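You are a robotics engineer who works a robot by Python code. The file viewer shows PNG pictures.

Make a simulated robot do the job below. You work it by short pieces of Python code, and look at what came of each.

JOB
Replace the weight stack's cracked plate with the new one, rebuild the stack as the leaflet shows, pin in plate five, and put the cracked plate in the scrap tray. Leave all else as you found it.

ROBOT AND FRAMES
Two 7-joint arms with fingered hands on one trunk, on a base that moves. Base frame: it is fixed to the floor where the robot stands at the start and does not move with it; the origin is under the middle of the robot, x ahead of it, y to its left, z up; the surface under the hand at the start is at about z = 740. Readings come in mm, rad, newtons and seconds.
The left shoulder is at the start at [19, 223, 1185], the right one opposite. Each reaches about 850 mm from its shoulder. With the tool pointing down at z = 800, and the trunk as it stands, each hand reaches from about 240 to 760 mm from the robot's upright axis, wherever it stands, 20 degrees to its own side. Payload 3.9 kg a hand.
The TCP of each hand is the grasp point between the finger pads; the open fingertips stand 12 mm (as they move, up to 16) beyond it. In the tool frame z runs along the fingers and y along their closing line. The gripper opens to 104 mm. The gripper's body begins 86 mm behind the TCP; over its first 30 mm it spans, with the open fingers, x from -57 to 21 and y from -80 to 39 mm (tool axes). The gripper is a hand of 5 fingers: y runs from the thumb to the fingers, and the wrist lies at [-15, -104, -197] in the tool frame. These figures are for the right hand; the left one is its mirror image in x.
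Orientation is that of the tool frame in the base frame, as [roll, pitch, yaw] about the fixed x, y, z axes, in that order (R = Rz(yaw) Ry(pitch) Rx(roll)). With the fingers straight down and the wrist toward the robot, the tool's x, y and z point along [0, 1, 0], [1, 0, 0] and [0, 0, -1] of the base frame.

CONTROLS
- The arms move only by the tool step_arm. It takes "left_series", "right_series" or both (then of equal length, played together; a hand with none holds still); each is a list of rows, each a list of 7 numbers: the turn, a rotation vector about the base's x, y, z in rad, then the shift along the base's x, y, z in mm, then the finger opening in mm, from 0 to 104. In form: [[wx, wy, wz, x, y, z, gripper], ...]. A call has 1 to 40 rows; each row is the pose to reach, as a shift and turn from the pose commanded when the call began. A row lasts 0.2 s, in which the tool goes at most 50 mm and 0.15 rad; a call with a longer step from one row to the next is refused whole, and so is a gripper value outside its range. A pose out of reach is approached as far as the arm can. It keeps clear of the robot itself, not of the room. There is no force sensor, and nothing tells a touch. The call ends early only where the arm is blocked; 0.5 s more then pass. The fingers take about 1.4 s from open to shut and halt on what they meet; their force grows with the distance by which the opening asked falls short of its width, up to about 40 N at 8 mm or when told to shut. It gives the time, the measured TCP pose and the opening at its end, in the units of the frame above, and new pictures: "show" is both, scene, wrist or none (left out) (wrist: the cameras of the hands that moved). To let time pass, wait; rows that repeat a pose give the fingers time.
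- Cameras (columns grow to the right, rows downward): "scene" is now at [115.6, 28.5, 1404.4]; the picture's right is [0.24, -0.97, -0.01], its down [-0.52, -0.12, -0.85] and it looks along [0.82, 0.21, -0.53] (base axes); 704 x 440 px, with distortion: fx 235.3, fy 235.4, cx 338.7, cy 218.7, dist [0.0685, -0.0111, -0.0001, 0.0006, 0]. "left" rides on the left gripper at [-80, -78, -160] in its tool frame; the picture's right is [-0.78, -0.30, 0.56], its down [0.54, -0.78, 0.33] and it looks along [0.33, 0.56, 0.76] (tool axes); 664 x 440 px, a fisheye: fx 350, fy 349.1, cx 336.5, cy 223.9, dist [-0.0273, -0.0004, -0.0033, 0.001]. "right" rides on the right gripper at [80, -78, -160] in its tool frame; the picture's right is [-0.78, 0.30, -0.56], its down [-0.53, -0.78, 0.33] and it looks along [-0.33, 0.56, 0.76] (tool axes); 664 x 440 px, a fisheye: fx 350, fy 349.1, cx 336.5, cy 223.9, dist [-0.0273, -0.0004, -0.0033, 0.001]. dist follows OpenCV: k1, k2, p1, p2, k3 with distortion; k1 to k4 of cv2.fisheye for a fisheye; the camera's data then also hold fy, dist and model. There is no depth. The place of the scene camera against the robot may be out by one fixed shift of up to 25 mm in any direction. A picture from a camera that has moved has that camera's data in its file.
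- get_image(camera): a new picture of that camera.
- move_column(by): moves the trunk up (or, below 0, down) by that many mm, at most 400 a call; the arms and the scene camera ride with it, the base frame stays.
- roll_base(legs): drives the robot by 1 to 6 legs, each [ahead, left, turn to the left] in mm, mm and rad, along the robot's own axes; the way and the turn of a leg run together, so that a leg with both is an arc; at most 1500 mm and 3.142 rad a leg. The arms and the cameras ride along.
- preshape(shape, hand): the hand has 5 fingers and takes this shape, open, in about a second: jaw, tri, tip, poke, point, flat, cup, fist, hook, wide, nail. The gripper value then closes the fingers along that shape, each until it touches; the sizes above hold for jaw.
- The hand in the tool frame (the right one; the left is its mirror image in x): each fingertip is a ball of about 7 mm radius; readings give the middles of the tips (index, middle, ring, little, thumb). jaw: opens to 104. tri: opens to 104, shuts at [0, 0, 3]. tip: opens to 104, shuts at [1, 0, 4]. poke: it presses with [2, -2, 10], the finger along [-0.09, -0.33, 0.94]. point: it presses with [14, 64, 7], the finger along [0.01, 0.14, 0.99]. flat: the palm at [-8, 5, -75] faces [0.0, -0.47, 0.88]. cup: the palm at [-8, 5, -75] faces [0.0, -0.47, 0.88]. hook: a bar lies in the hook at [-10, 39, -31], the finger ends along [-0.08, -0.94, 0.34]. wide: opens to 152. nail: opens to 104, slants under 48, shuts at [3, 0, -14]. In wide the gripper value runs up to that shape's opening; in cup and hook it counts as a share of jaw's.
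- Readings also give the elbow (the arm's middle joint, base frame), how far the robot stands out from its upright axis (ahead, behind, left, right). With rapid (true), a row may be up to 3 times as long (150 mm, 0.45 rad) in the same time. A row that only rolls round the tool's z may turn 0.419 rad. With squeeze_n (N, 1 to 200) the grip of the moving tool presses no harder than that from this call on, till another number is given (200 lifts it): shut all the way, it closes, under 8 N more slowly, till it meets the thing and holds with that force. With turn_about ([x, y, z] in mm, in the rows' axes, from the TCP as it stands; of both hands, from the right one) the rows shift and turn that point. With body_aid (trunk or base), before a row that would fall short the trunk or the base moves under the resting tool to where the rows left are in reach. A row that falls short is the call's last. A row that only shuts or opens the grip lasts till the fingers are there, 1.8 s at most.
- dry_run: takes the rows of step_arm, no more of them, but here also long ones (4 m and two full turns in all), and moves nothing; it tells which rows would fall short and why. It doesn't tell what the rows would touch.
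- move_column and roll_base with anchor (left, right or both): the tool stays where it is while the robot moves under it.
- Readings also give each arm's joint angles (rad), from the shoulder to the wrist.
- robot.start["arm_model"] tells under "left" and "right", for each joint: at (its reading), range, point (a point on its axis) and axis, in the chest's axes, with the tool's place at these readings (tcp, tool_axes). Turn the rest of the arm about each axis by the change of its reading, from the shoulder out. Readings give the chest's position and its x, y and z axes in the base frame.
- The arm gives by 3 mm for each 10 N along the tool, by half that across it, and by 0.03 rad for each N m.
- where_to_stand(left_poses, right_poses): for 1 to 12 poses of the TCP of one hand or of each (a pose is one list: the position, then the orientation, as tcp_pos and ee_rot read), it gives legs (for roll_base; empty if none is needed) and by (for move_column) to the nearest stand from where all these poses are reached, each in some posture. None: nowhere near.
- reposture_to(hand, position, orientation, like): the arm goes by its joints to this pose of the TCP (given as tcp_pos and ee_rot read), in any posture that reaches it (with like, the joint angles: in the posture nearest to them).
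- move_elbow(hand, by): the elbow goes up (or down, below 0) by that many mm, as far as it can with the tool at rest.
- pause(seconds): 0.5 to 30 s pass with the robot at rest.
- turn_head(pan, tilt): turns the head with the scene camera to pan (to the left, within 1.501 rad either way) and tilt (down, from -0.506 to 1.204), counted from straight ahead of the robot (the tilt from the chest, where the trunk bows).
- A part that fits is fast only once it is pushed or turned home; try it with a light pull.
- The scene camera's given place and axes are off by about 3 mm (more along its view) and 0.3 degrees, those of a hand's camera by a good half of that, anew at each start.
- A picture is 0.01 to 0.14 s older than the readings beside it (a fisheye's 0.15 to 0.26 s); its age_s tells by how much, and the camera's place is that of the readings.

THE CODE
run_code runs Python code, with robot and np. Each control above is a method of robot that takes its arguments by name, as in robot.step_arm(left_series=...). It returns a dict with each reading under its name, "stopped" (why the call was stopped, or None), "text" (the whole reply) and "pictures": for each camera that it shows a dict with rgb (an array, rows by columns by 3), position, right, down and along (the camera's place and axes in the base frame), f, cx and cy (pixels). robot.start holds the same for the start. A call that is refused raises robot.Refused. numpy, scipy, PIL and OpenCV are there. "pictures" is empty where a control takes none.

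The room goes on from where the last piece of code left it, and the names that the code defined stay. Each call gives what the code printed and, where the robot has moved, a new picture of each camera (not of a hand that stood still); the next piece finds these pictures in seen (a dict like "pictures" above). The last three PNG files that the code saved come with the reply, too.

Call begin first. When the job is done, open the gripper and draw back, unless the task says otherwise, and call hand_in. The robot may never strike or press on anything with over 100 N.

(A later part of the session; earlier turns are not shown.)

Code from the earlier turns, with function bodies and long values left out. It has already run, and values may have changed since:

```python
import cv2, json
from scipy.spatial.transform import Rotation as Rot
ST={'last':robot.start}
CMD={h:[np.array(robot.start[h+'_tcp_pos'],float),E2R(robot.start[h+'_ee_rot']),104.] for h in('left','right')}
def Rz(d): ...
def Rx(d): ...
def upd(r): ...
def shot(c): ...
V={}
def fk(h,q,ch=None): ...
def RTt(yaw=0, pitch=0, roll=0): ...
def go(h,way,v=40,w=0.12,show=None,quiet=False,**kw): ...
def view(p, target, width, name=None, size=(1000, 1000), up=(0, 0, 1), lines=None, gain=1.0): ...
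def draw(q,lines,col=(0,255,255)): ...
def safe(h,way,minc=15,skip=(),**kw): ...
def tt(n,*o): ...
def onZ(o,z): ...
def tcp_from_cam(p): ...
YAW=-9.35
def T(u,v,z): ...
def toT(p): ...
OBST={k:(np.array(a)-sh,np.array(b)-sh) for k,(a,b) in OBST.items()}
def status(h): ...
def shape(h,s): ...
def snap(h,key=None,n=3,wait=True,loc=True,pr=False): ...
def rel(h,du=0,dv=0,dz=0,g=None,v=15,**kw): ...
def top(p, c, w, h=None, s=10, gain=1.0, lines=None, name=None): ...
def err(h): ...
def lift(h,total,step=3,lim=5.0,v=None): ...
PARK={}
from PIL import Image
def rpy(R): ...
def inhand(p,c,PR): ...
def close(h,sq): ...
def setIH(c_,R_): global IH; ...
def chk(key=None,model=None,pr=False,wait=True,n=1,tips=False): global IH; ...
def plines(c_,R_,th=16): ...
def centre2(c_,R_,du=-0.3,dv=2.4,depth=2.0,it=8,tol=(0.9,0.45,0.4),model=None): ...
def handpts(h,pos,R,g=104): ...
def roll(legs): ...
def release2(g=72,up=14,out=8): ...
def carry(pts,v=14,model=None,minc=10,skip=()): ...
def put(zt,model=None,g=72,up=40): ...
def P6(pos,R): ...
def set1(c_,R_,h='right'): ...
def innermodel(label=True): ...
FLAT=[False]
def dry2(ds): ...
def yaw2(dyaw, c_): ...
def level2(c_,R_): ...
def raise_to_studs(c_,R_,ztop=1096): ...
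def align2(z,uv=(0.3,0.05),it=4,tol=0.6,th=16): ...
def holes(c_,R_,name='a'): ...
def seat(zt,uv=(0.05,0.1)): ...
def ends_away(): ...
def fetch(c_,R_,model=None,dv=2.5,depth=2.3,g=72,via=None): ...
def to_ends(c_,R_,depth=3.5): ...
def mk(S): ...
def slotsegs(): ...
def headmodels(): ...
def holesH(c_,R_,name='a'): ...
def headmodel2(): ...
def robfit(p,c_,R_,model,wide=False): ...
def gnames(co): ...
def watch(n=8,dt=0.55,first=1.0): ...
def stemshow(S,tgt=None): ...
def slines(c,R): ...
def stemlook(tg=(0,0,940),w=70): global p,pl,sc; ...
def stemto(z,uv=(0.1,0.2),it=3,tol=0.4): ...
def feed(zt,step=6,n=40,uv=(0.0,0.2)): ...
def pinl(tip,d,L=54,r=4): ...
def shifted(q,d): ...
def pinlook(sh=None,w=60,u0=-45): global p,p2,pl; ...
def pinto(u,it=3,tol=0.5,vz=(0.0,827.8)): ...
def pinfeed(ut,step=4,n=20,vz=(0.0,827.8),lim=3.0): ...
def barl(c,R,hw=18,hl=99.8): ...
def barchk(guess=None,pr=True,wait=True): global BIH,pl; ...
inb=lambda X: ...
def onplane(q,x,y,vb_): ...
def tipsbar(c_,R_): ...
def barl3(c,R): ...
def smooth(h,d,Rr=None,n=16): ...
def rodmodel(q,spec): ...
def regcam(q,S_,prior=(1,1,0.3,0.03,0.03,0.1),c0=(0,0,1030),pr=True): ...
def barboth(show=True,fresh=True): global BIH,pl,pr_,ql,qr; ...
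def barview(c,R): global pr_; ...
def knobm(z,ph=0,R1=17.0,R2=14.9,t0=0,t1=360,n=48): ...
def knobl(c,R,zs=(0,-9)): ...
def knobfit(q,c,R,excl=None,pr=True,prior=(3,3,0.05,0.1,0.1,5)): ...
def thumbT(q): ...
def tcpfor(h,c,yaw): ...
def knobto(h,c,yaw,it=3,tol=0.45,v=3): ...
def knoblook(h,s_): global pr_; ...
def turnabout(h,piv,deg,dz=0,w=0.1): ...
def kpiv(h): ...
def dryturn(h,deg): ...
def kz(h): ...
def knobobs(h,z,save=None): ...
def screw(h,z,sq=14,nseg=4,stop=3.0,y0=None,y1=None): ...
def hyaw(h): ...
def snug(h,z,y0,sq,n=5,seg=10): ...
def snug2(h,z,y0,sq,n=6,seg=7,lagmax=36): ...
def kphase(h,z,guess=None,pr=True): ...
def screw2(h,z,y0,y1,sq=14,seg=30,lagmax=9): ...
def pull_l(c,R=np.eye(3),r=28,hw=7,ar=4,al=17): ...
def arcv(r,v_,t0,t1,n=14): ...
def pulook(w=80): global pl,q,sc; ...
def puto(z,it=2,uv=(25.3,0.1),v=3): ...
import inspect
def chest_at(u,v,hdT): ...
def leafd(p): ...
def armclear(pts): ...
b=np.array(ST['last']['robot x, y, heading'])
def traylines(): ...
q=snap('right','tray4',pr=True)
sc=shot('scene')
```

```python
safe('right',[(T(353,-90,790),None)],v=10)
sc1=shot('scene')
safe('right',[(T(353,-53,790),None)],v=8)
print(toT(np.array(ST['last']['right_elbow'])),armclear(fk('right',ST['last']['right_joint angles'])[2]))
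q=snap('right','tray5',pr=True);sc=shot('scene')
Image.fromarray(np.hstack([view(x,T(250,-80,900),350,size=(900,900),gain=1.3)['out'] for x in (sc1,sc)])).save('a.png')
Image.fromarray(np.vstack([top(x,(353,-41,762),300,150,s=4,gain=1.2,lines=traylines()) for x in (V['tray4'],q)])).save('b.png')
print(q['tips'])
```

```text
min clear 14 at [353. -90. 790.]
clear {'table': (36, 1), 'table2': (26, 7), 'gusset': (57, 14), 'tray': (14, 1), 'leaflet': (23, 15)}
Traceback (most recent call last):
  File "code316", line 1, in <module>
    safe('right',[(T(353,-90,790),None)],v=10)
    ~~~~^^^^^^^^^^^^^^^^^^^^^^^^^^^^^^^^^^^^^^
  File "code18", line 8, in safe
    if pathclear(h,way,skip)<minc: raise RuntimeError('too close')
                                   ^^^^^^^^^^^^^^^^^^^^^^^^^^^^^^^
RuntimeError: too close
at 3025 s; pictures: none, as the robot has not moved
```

```python
safe('right',[(T(353,-90,790),None)],v=10,minc=10)
sc1=shot('scene')
safe('right',[(T(353,-53,790),None)],v=8,minc=10)
print(toT(np.array(ST['last']['right_elbow'])),armclear(fk('right',ST['last']['right_joint angles'])[2]))
q=snap('right','tray5',pr=True);sc=shot('scene')
Image.fromarray(np.hstack([view(x,T(250,-80,900),350,size=(900,900),gain=1.3)['out'] for x in (sc1,sc)])).save('a.png')
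Image.fromarray(np.vstack([top(x,(353,-41,762),300,150,s=4,gain=1.2,lines=traylines()) for x in (V['tray4'],q)])).save('b.png')
print(q['tips'])
```

```text
min clear 14 at [353. -90. 790.]
clear {'table': (36, 1), 'table2': (26, 7), 'gusset': (57, 14), 'tray': (14, 1), 'leaflet': (23, 15)}
every row is in reach
right t 3026.0 T [350.42 -92.05 789.6 ] err [-2.58 -2.05 -0.4 ] rot [0.02 0.09 0.15] g 56.7 q [ 1.18  0.61 -1.06  1.28  0.61 -1.21  1.15]
min clear 0 at [353. -53. 790.]
clear {'table': (36, 1), 'table2': (26, 7), 'gusset': (23, 14), 'tray': (14, 1), 'leaflet': (0, 15)}
Traceback (most recent call last):
  File "code317", line 3, in <module>
    safe('right',[(T(353,-53,790),None)],v=8,minc=10)
    ~~~~^^^^^^^^^^^^^^^^^^^^^^^^^^^^^^^^^^^^^^^^^^^^^
  File "code18", line 8, in safe
    if pathclear(h,way,skip)<minc: raise RuntimeError('too close')
                                   ^^^^^^^^^^^^^^^^^^^^^^^^^^^^^^^
RuntimeError: too close
at 3026 s; pictures: scene, right
```

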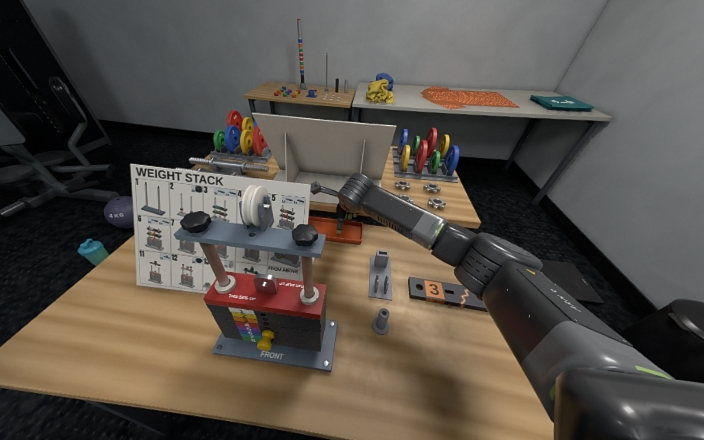

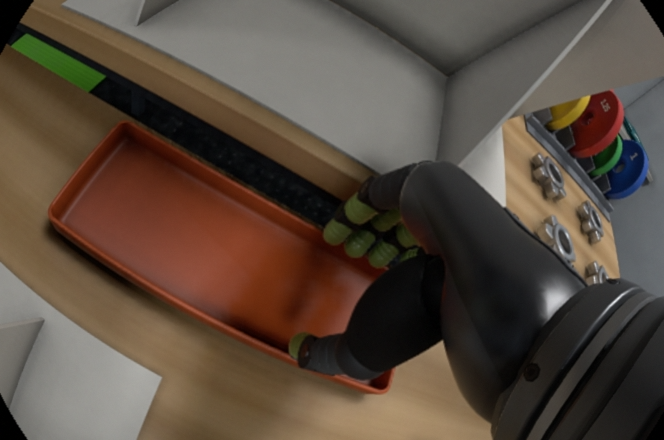

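```python
def sph(p,X,r_):
    a=X-p['position'];a/=np.linalg.norm(a);e1=np.cross(a,[0,0,1]);e1/=np.linalg.norm(e1);e2=np.cross(a,e1)
    return np.array([X+r_*(np.cos(t)*e1+np.sin(t)*e2) for t in np.linspace(0,2*np.pi,40)])
def handpose(h):
    r=ST['last'];return np.array(r[h+'_tcp_pos']),Rot.from_euler('xyz',r[h+'_ee_rot']).as_matrix()
ims=[]
for h,pa,ti in (('left',0.75,0.55),('right',-0.35,0.6)):
    upd(robot.turn_head(pan=pa,tilt=ti));upd(robot.pause(seconds=0.5));s_=shot('scene');tp,tR=handpose(h);sg=1 if h=='right' else -1
    W=lambda x:tp+tR@(np.array(x,float)*[sg,1,1])
    L_=[sph(s_,W((84,-85,-169)),22),sph(s_,W((50,-82,-165)),8),sph(s_,W((-15,-104,-197)),45),sph(s_,W((80,-78,-160)),2)]
    ims.append(view(s_,W((30,-80,-150)),300,size=(900,900),gain=1.4,lines=L_)['out'])
Image.fromarray(np.hstack(ims)).save('a.png')
```

```text
at 3030 s; pictures: scene, a.png
```

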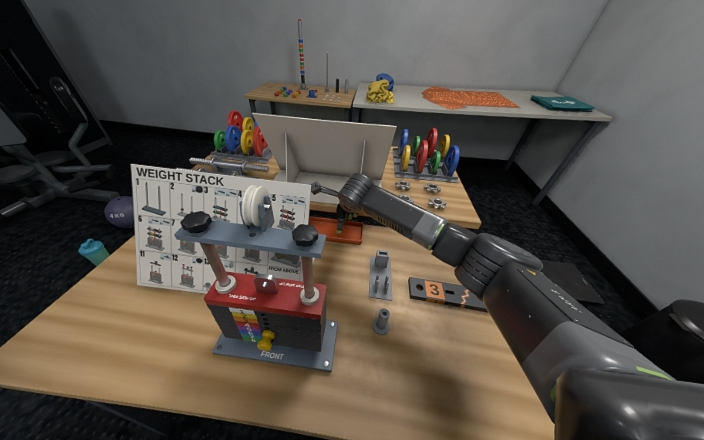

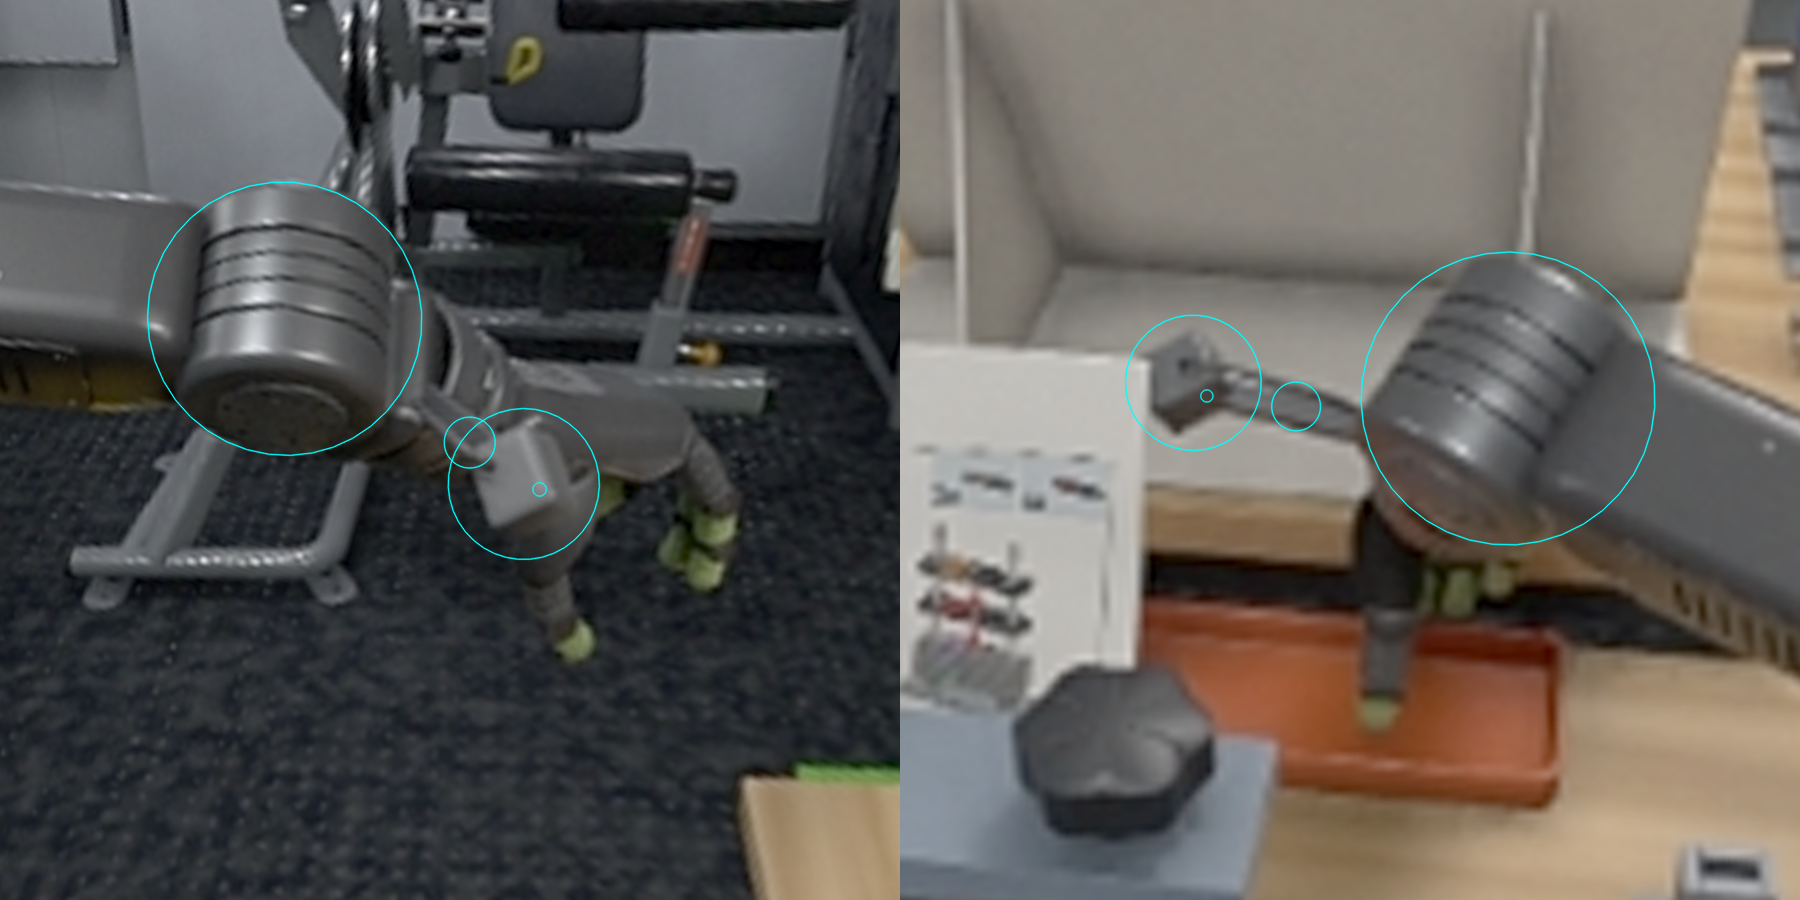

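```python
src=inspect.getsource(handpts).replace("(80,-78,-165,30),(50,-100,-190,25)","(84,-85,-169,22),(50,-83,-166,9),(30,-83,-165,9)");exec(src)
safe('right',[(T(353,-53,790),None)],v=6,minc=10)
print(toT(np.array(ST['last']['right_elbow'])),armclear(fk('right',ST['last']['right_joint angles'])[2]))
q=snap('right','tray5',pr=True);sc=shot('scene')
Image.fromarray(np.hstack([view(x,T(250,-80,900),350,size=(900,900),gain=1.3)['out'] for x in (sc1,sc)])).save('a.png')
Image.fromarray(np.vstack([top(x,(353,-41,762),300,150,s=4,gain=1.2,lines=traylines()) for x in (V['tray4'],q)])).save('b.png')
print(q['tips'])
```

```text
min clear 14 at [353.   -77.67 790.  ]
clear {'table': (36, 1), 'table2': (26, 7), 'gusset': (48, 14), 'tray': (14, 1), 'leaflet': (23, 14)}
every row is in reach
right t 3032.2 T [352.86 -53.34 789.8 ] err [-0.14 -0.34 -0.2 ] rot [0.02 0.09 0.15] g 56.7 q [ 1.21  0.5  -1.07  1.18  0.58 -1.22  1.16]
[  78.57 -351.56  970.9 ] {'leaf': 27}
 snap right feat 0 cam [352.4  -53.4  791.17] read [352.84 -53.24 789.9 ] cmd [353. -53. 790.]
[[  6.   34.6   4. ]
 [-11.4  35.7   3.7]
 [-27.7  36.2  -0.1]
 [-43.7  37.3 -12.9]
 [  0.2 -35.5   2.8]]
at 3033 s; pictures: scene, right, a.png, b.png
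```

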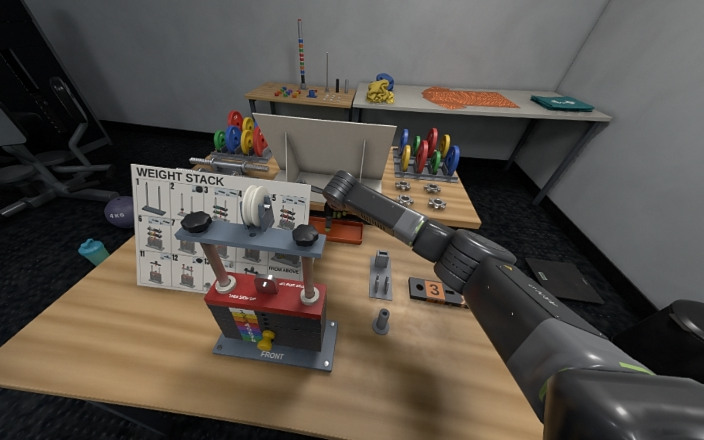

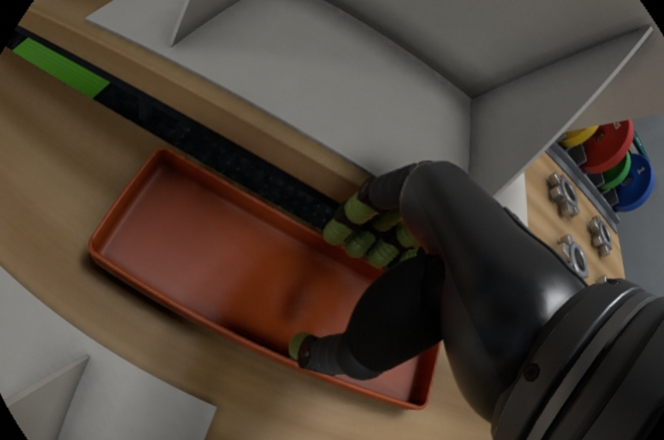

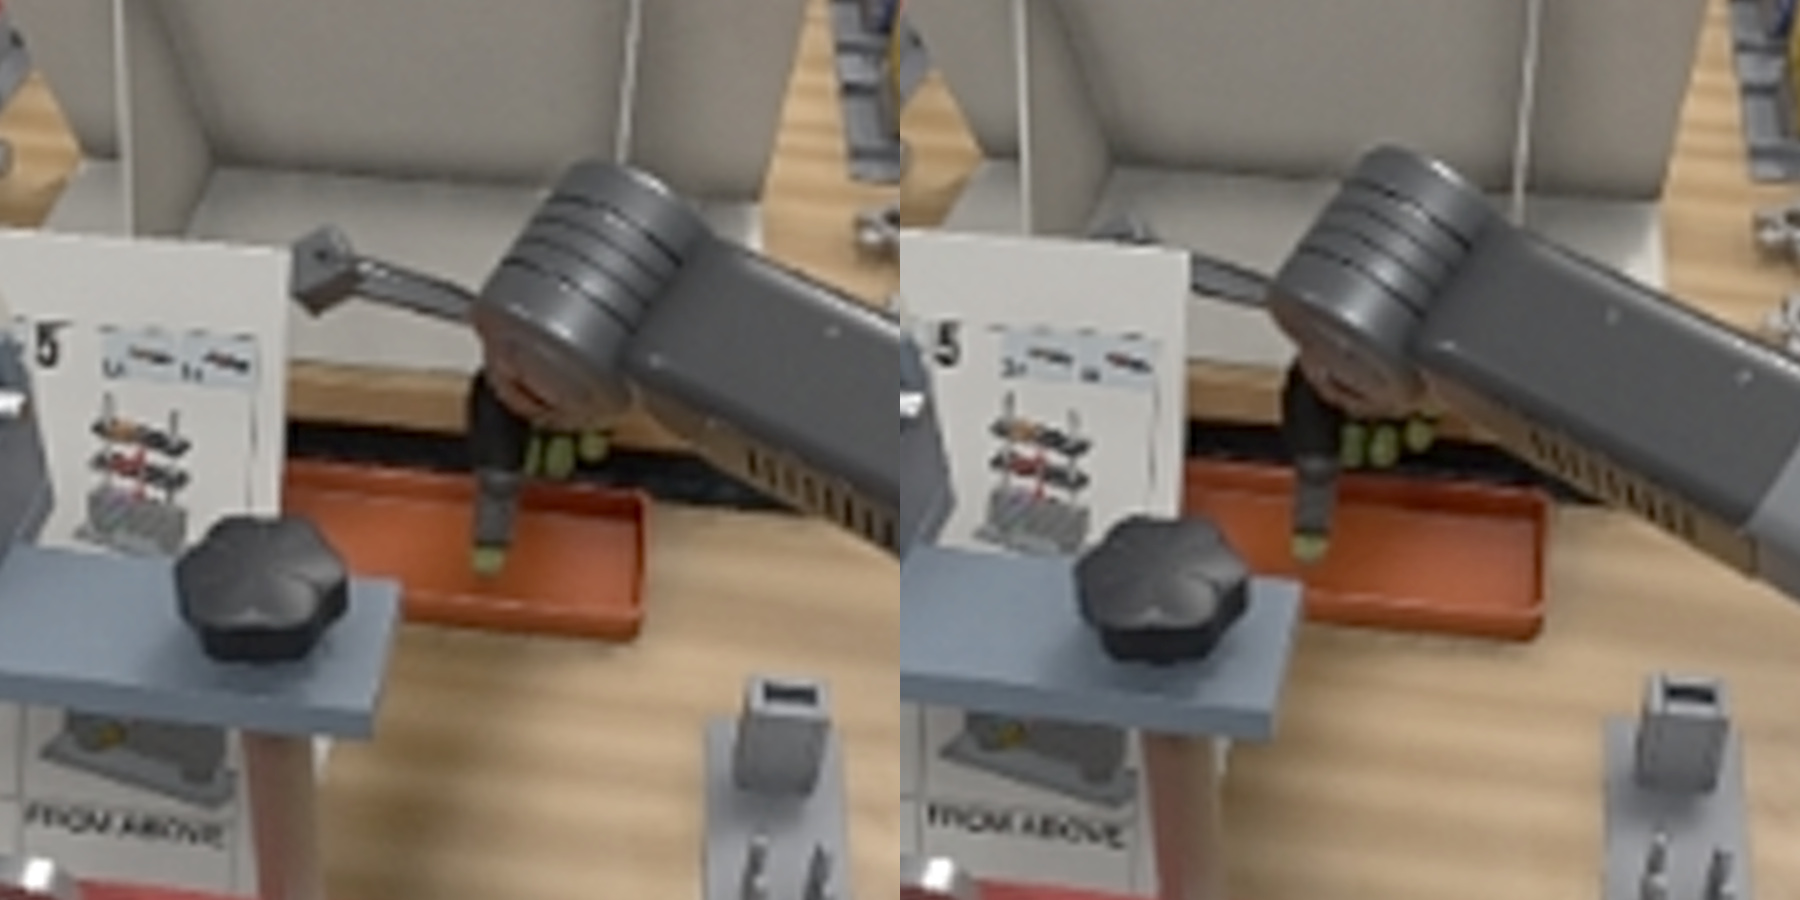

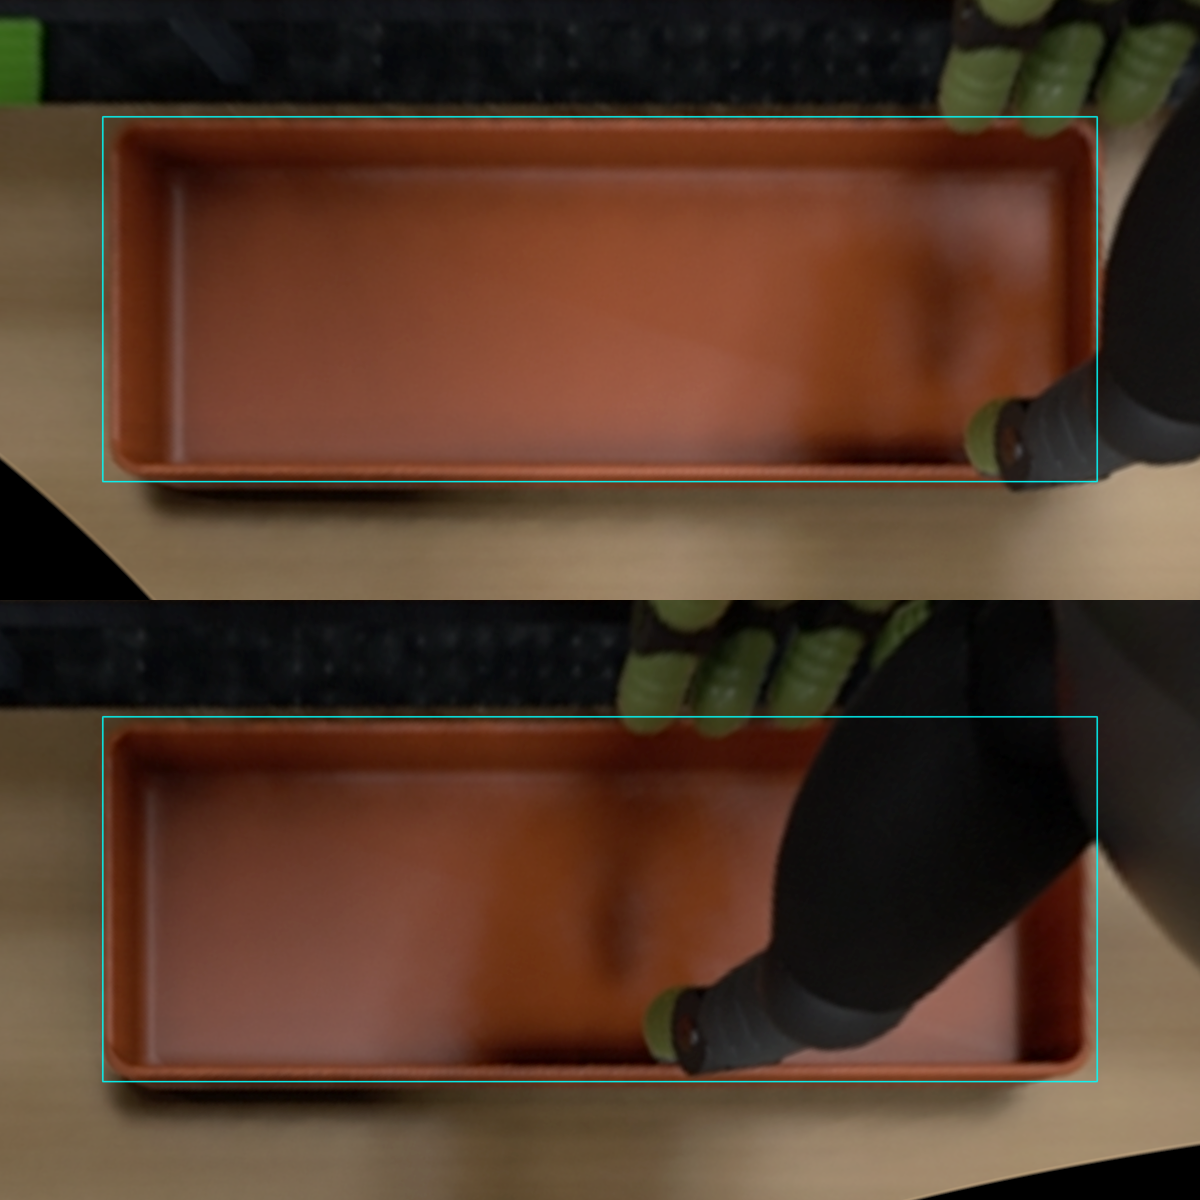

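```python
safe('right',[(T(353,-170,792),None),(T(345,-300,815),None),(T(230,-395,830),RTt(-1.3,0,6),72),(T(170,-399.5,800),RTt(-1.3,0,6),72)],v=22,minc=10)
c_,R_=PARK['cracked'][0].copy(),PARK['cracked'][1].copy();c_[2]=755.3
FLAT[0]=False;setIH(c_,R_);p,c_,R_=chk(key='cr1')
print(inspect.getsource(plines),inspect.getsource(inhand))
Image.fromarray(draw(p,plines(c_,R_))).resize((1328,880),Image.BICUBIC).save('a.png')
```

```text
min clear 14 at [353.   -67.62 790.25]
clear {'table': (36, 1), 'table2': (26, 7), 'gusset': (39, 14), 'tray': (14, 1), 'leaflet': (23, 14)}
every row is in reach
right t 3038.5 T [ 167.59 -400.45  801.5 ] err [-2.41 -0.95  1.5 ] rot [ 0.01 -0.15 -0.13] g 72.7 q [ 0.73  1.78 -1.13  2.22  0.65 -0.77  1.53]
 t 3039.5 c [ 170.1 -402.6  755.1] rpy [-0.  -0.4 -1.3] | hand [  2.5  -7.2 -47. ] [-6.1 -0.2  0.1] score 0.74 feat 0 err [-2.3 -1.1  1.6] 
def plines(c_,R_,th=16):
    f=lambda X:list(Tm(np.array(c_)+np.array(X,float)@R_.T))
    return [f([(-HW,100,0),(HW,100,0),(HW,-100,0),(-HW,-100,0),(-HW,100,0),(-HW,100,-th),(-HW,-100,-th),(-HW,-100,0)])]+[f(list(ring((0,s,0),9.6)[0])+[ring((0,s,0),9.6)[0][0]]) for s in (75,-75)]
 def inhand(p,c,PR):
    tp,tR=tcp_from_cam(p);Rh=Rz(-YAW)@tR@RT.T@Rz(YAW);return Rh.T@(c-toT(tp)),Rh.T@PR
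at 3040 s; pictures: scene, right, a.png
```

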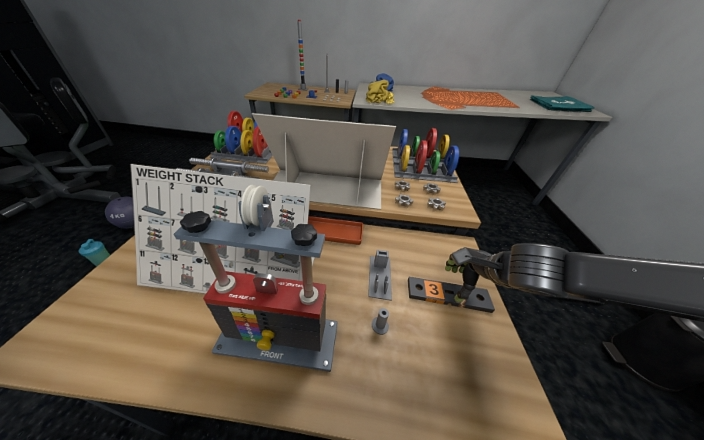

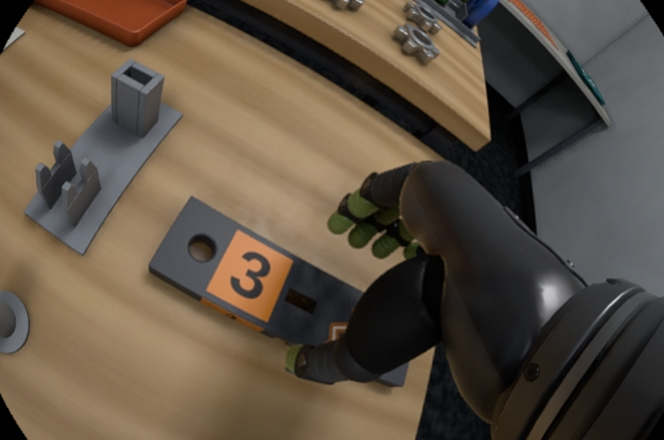

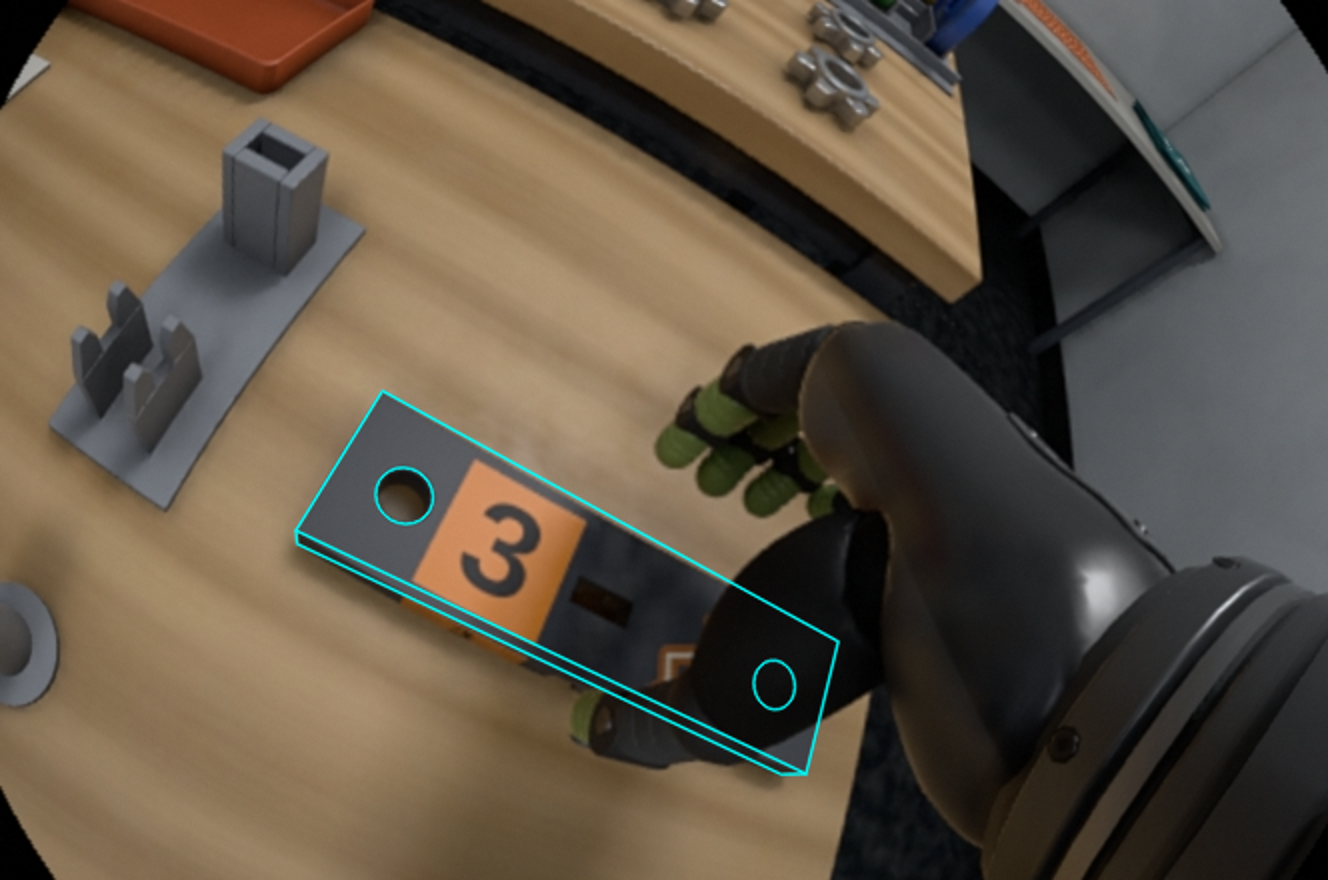

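```python
rel('right',1.5,0.3,-31,v=10,quiet=True);setIH(c_,R_);p,c_,R_=chk()
Rh=Rx(6)
e=(c_+R_@[-0.3,2.5,-1.0])-toT(tcp_from_cam(p)[0]);print(e)
assert np.abs(e[:2]).max()<5 and -22<e[2]<-10 and ST['sc']>0.5
rel('right',*e,v=4,quiet=True);setIH(c_,R_)
c_,R_,ok=centre2(c_,R_,dv=2.7,depth=2.3)
print(ok);status('right')
p,c_,R_=chk(key='cr2',tips=True)
Image.fromarray(draw(p,plines(c_,R_))).resize((1328,880),Image.BICUBIC).save('a.png')
```

```text
t 3041.7 c [ 170.5 -401.1  754.6] rpy [ 0.  -0.3 -1.4] | hand [  0.3  -3.5 -14.4] [-6.1 -0.1  0. ] score 0.86 feat 0 err [-0.8 -2.8 -0.1] 
[  0.08   0.56 -15.66]
 t 3044.0 c [ 169.1 -402.5  755.4] rpy [-0.1 -0.2 -1.4] | hand [-0.7 -2.5  0.6] [-6.1 -0.1  0.1] score 0.78 feat 0 err [-0.3 -2.   1. ] 
 t 3045.6 c [ 168.8 -402.6  754.3] rpy [ 0.  -0.4 -1.4] | hand [ 0.8 -2.8  1.1] [-6. -0.  0.] score 0.77 feat 0 err [-0.2 -1.5  1.7] 
 t 3047.1 c [ 170.5 -402.9  754.5] rpy [ 0.1 -0.4 -1.2] | hand [-0.1 -3.1  0.9] [-6.   0.3 -0.1] score 0.78 feat 0 err [ 0.2 -2.4  2.1] 
 t 3048.9 c [ 170.5 -401.9  755.9] rpy [-0.1 -0.4 -1.4] | hand [ 0.2 -2.7  1.6] [-6.   0.3 -0.1] score 0.77 feat 0 err [-0.2 -2.3  2.8] 
 t 3050.3 c [ 170.2 -400.9  753.7] rpy [ 0.1 -0.3 -1.3] | hand [-0.1 -3.2  1.4] [-6.   0.5 -0. ] score 0.76 feat 0 err [ 0.9 -0.6  3.6] 
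 t 3051.7 c [ 171.  -401.6  756.3] rpy [ 0.1 -0.4 -1.4] | hand [ 0.2 -2.7  1.7] [-5.9  0.6  0.1] score 0.76 feat 0 err [0.7 0.4 2.2] 
 t 3053.3 c [ 171.4 -402.2  755.1] rpy [-0.1 -0.4 -1.4] | hand [-0.  -2.6  1.6] [-6.   0.6 -0. ] score 0.78 feat 0 err [0.9 0.4 2.7] 
 t 3055.0 c [ 170.5 -403.3  754.9] rpy [ 0.  -0.4 -1.4] | hand [ 0.8 -3.2  1.8] [-5.9  0.6  0. ] score 0.76 feat 0 err [-1.2  0.7  4.6] 
 t 3056.3 c [ 170.9 -401.7  754.6] rpy [-0.  -0.5 -1.4] | hand [ 0.6 -2.6  1.1] [-5.9  0.6  0.1] score 0.78 feat 0 err [-0.5  0.5  5.3] 
False
right t 3056.3 T [ 170.42 -398.56  752.8 ] err [-0.49  0.49  5.31] rot [-0.47 -1.05 -0.33] g 72.9 q [ 0.69  1.68 -1.22  2.15  0.44 -0.75  1.67]
 t 3056.8 c [ 170.3 -402.   754.9] rpy [ 0.  -0.3 -1.4] | hand [ 0.  -2.7  1.5] [-5.8  0.8  0.1] score 0.78 feat 0 err [-0.6 -0.9  4.3] [[6.1, 43.5, 4.2], [-10.7, 42.3, 4.1], [-0.1, -44.2, 3.6]]
at 3057 s; pictures: scene, right, a.png
```

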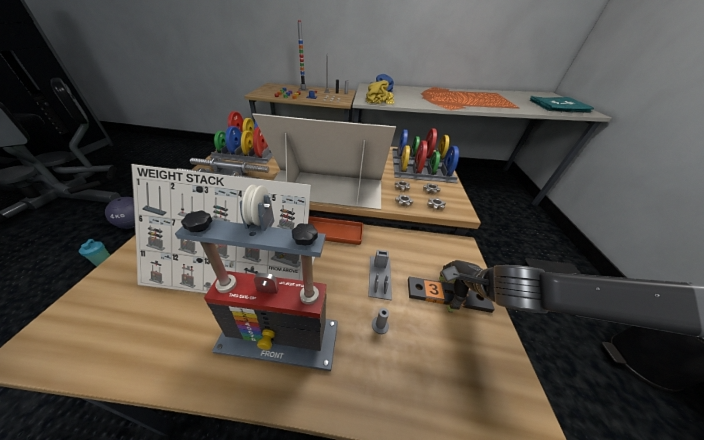

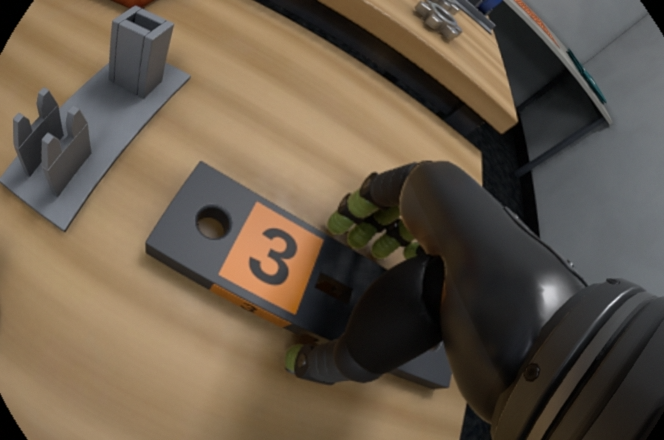

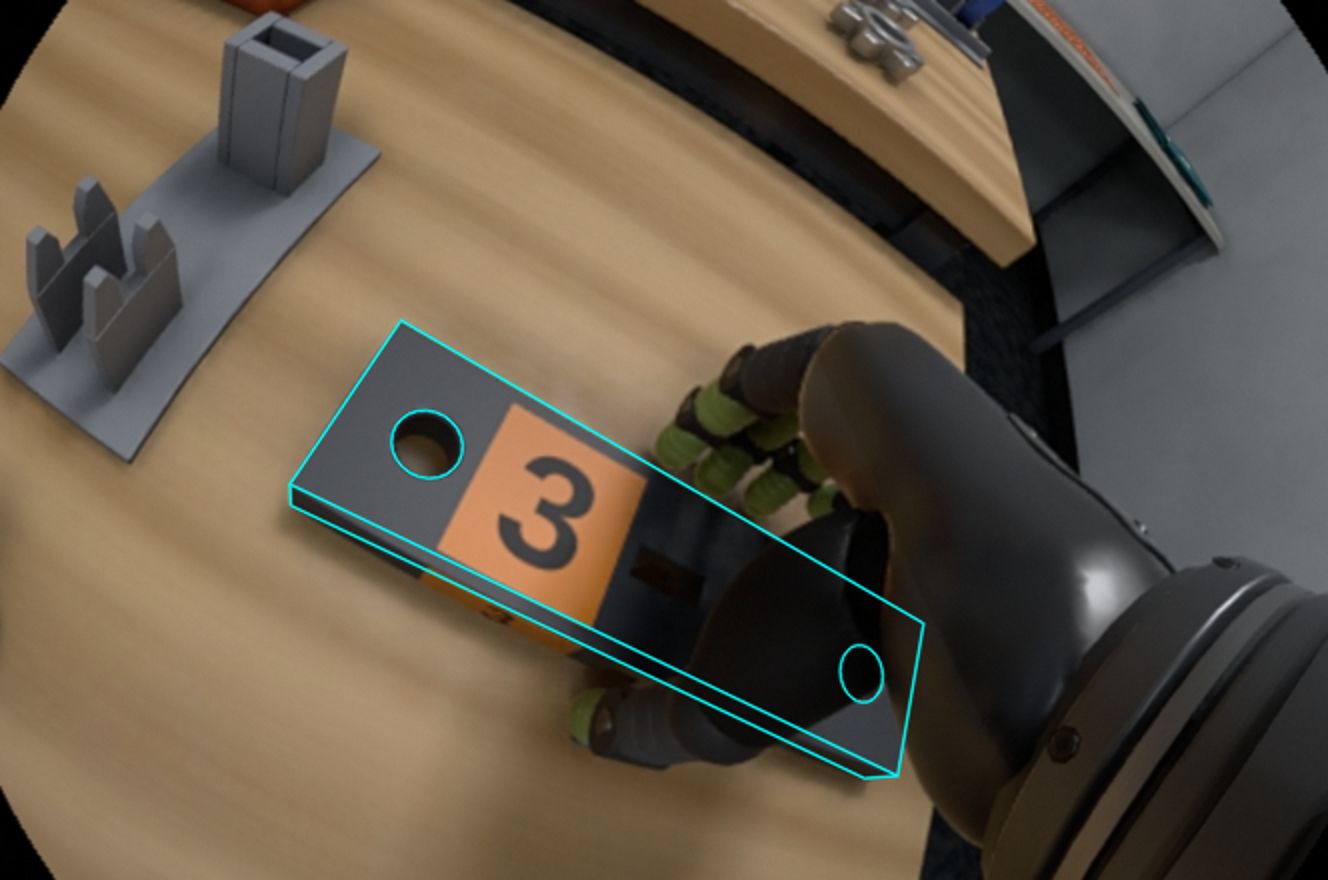

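```python
rel('right',dz=3.2,v=3,quiet=True);setIH(c_,R_);p,c_,R_=chk()
e0=err('right');close('right',40);p,c_,R_=chk(tips=True);ST['e0right']=e0
assert abs(rpy(R_)[1])<1.2 and ST['sc']>0.45
ok=lift('right',12,3,lim=8);p,c_,R_=chk(tips=True);upd(robot.pause(seconds=2));print(p['tips'][2]);p,c_,R_=chk(wait=False,tips=True)
Image.fromarray(draw(p,plines(c_,R_))).resize((1328,880),Image.BICUBIC).save('a.png')
```

```text
t 3058.8 c [ 169.8 -403.7  755.2] rpy [-0.  -0.2 -1.4] | hand [ 0.7 -3.2  0.6] [-6.   0.3 -0. ] score 0.77 feat 0 err [ 0.2 -0.2  2.6] 
 closed 42.3 7 [ 0.04 -0.23  2.21]
 t 3064.8 c [ 169.1 -401.   754.6] rpy [ 0.1 -0.2 -1.3] | hand [ 0.5 -2.7  1.5] [-6.   0.  -0.3] score 0.78 feat 0 err [ 0.  -0.2  2.2] [[6.2, 33.1, 3.8], [-11.3, 33.4, 3.3], [-0.6, -32.6, 2.9]]
[[-0.2, -0.1, -3.1], [-2.1, -1.8, -6.0], [-1.1, -2.2, -5.7], [-0.0, -2.3, -7.0]]
 t 3068.2 c [ 171.2 -404.4  760.6] rpy [ 0.7 -0.2 -2.4] | hand [ 0.4 -2.7  0.6] [-5.5 -0.2 -1. ] score 0.81 feat 0 err [ 0.1 -2.6 -4.7] [[6.2, 33.1, 3.8], [-11.3, 32.7, 4.2], [-0.6, -32.6, 2.9]]
[-26.6  33.2  -0.3]
 t 3070.2 c [ 171.1 -404.4  760.4] rpy [ 0.7 -0.2 -2.4] | hand [ 0.4 -2.7  0.6] [-5.4 -0.3 -1. ] score 0.84 feat 0 err [ 0.1 -2.6 -4.8] [[6.2, 33.1, 3.8], [-11.3, 32.7, 4.2], [-0.6, -32.6, 2.9]]
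at 3070 s; pictures: scene, right, a.png
```

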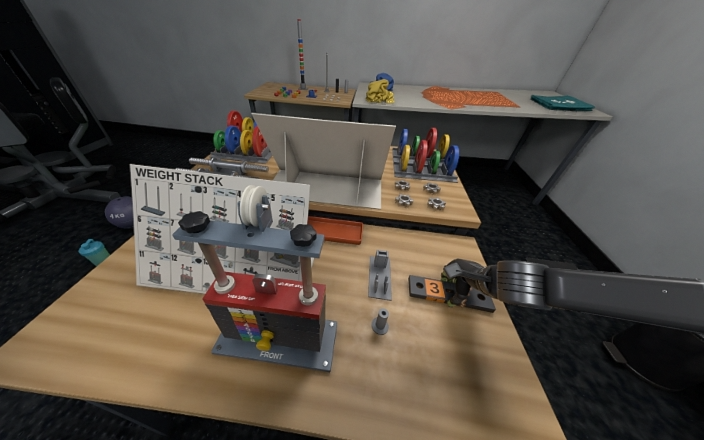

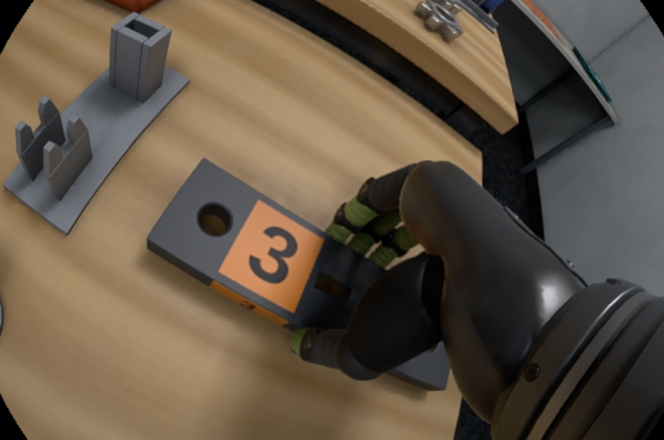

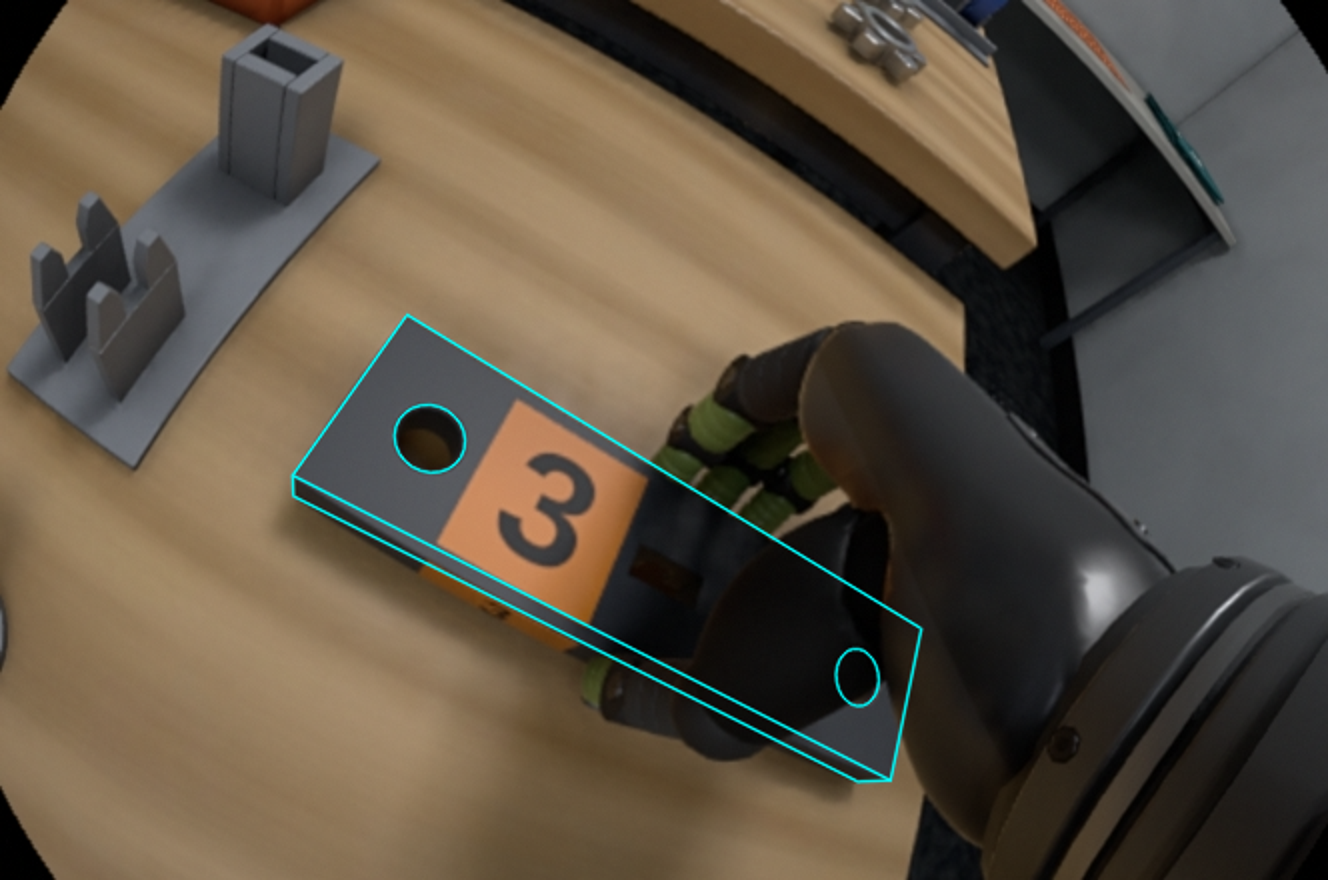

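```python
del OBST['cracked']
z0=toT(CMD['right'][0])[2];print(toT(CMD['right'][0]))
safe('right',[(T(185,-400,z0+10),None),(T(320,-395,z0+10),RTt(0.6,0,6)),(T(352,-285,z0+10),RTt(1.0,0,6))],v=16,w=0.05,minc=8,quiet=True)
p,c_,R_=chk(tips=True);status('right')
Image.fromarray(draw(p,plines(c_,R_)+traylines())).resize((1328,880),Image.BICUBIC).save('a.png')
```

```text
[ 170.91 -399.06  762.69]
min clear 14 at [ 177.95 -399.53  767.69]
clear {'table': (14, 1)}
every row is in reach
 t 3075.6 c [ 351.1 -286.7  773. ] rpy [1.  0.6 0. ] | hand [ 0.6 -2.7  0.1] [-5.   0.4 -1.1] score 0.79 feat 0 err [-0.   1.4 -0.4] [[4.4, 33.0, 4.2], [-11.3, 32.7, 4.2], [-0.6, -32.6, 2.9]]
right t 3075.6 T [ 351.96 -283.64  772.3 ] err [-0.04  1.36 -0.39] rot [-0.22  0.37  0.04] g 41.3 q [ 1.02  1.08 -1.04  1.5   0.82 -1.    1.  ]
at 3076 s; pictures: scene, right, a.png
```

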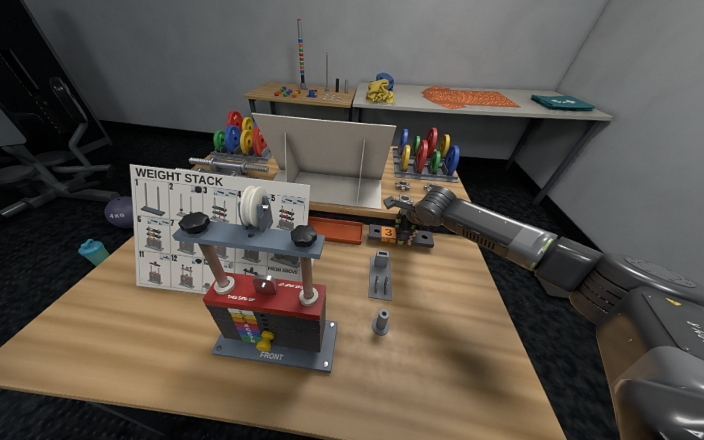

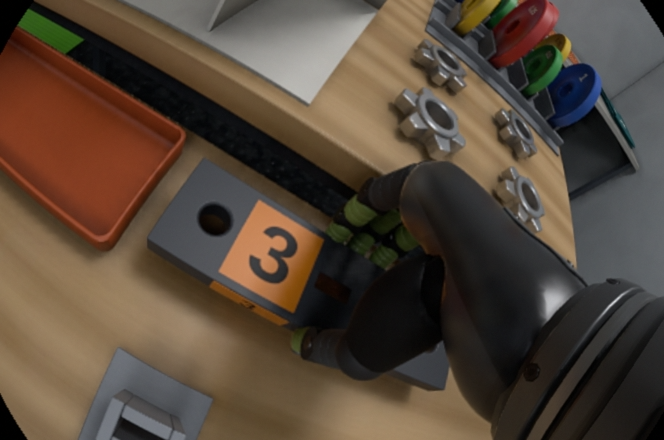

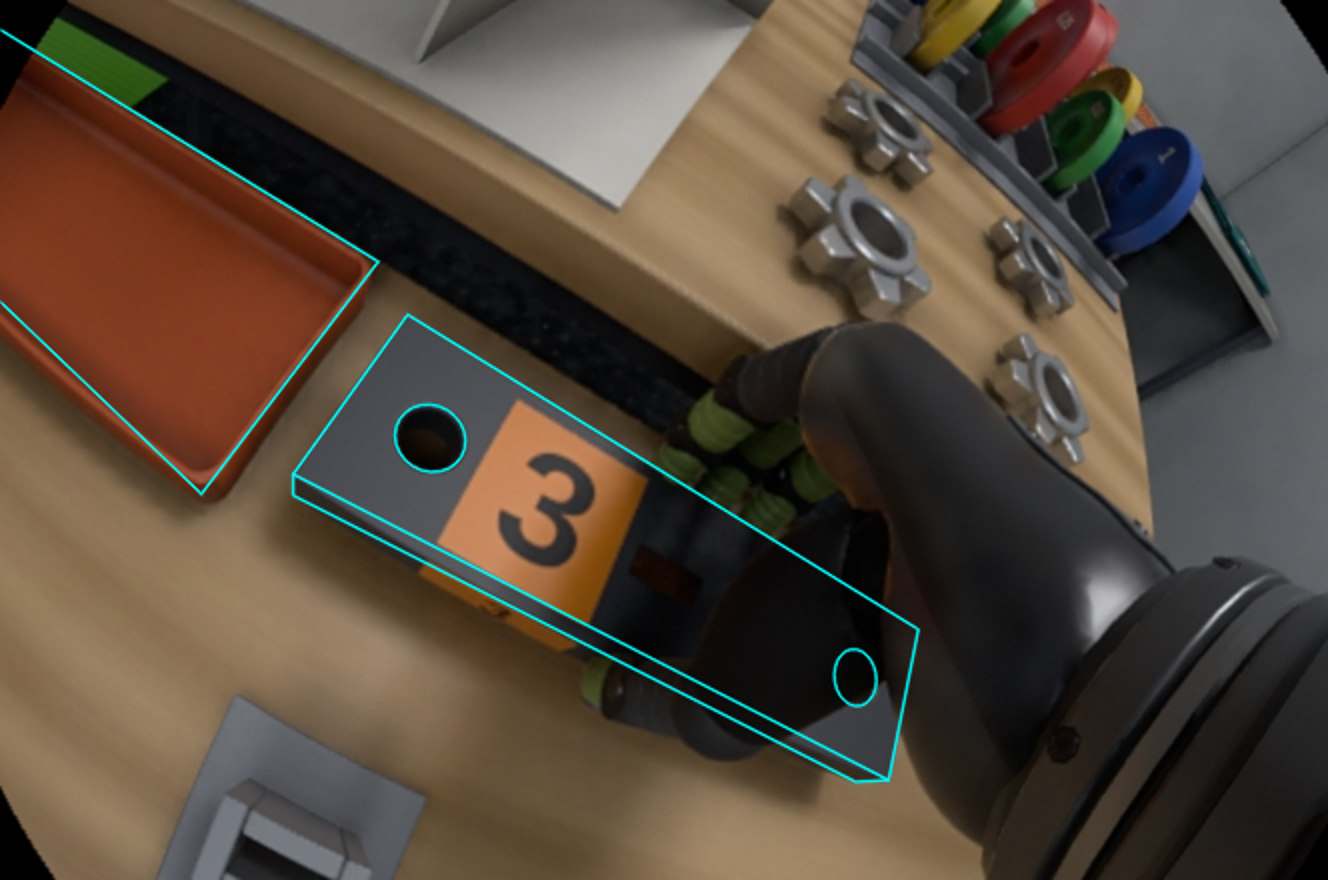

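```python
safe('right',[(T(352.5,-283,790),None),(T(353.3,-110,790),None),(T(353.3,-49,789),None,None,8)],v=14,w=0.05,minc=10,quiet=True)
p,c_,R_=chk(key='cr4',tips=True);status('right');sc=shot('scene')
print(armclear(fk('right',ST['last']['right_joint angles'])[2]))
Image.fromarray(np.hstack([cv2.resize(p['rgb'],(1062,704),interpolation=cv2.INTER_CUBIC),view(sc,T(250,-80,900),350,size=(704,704),gain=1.3)['out']])).save('a.png')
top(p,(353,-41,761),300,150,s=5,gain=1.2,lines=traylines()+plines(np.r_[c_[:2],761],Rz(rpy(R_)[2]),th=0)[:1],name='b')
```

```text
min clear 13 at [353.3  -87.12 789.62]
clear {'table': (35, 1), 'table2': (38, 7), 'gusset': (53, 14), 'tray': (13, 1), 'leaflet': (24, 14)}
every row is in reach
 t 3081.9 c [352.2 -52.  789.4] rpy [ 0.2  0.2 -0.3] | hand [ 0.7 -2.4 -0.4] [-5.8 -0.2 -1.4] score 0.74 feat 0 err [-0.5 -3.   0.8] [[5.9, 33.1, 3.5], [-11.3, 32.7, 4.2], [1.5, -33.0, 3.1]]
right t 3081.9 T [352.85 -52.02 789.8 ] err [-0.45 -3.02  0.8 ] rot [-0.16  0.14  0.07] g 41.0 q [ 1.25  0.49 -1.13  1.17  0.61 -1.23  1.15]
{'leaf': 19}
at 3082 s; pictures: scene, right, a.png, b.png
```

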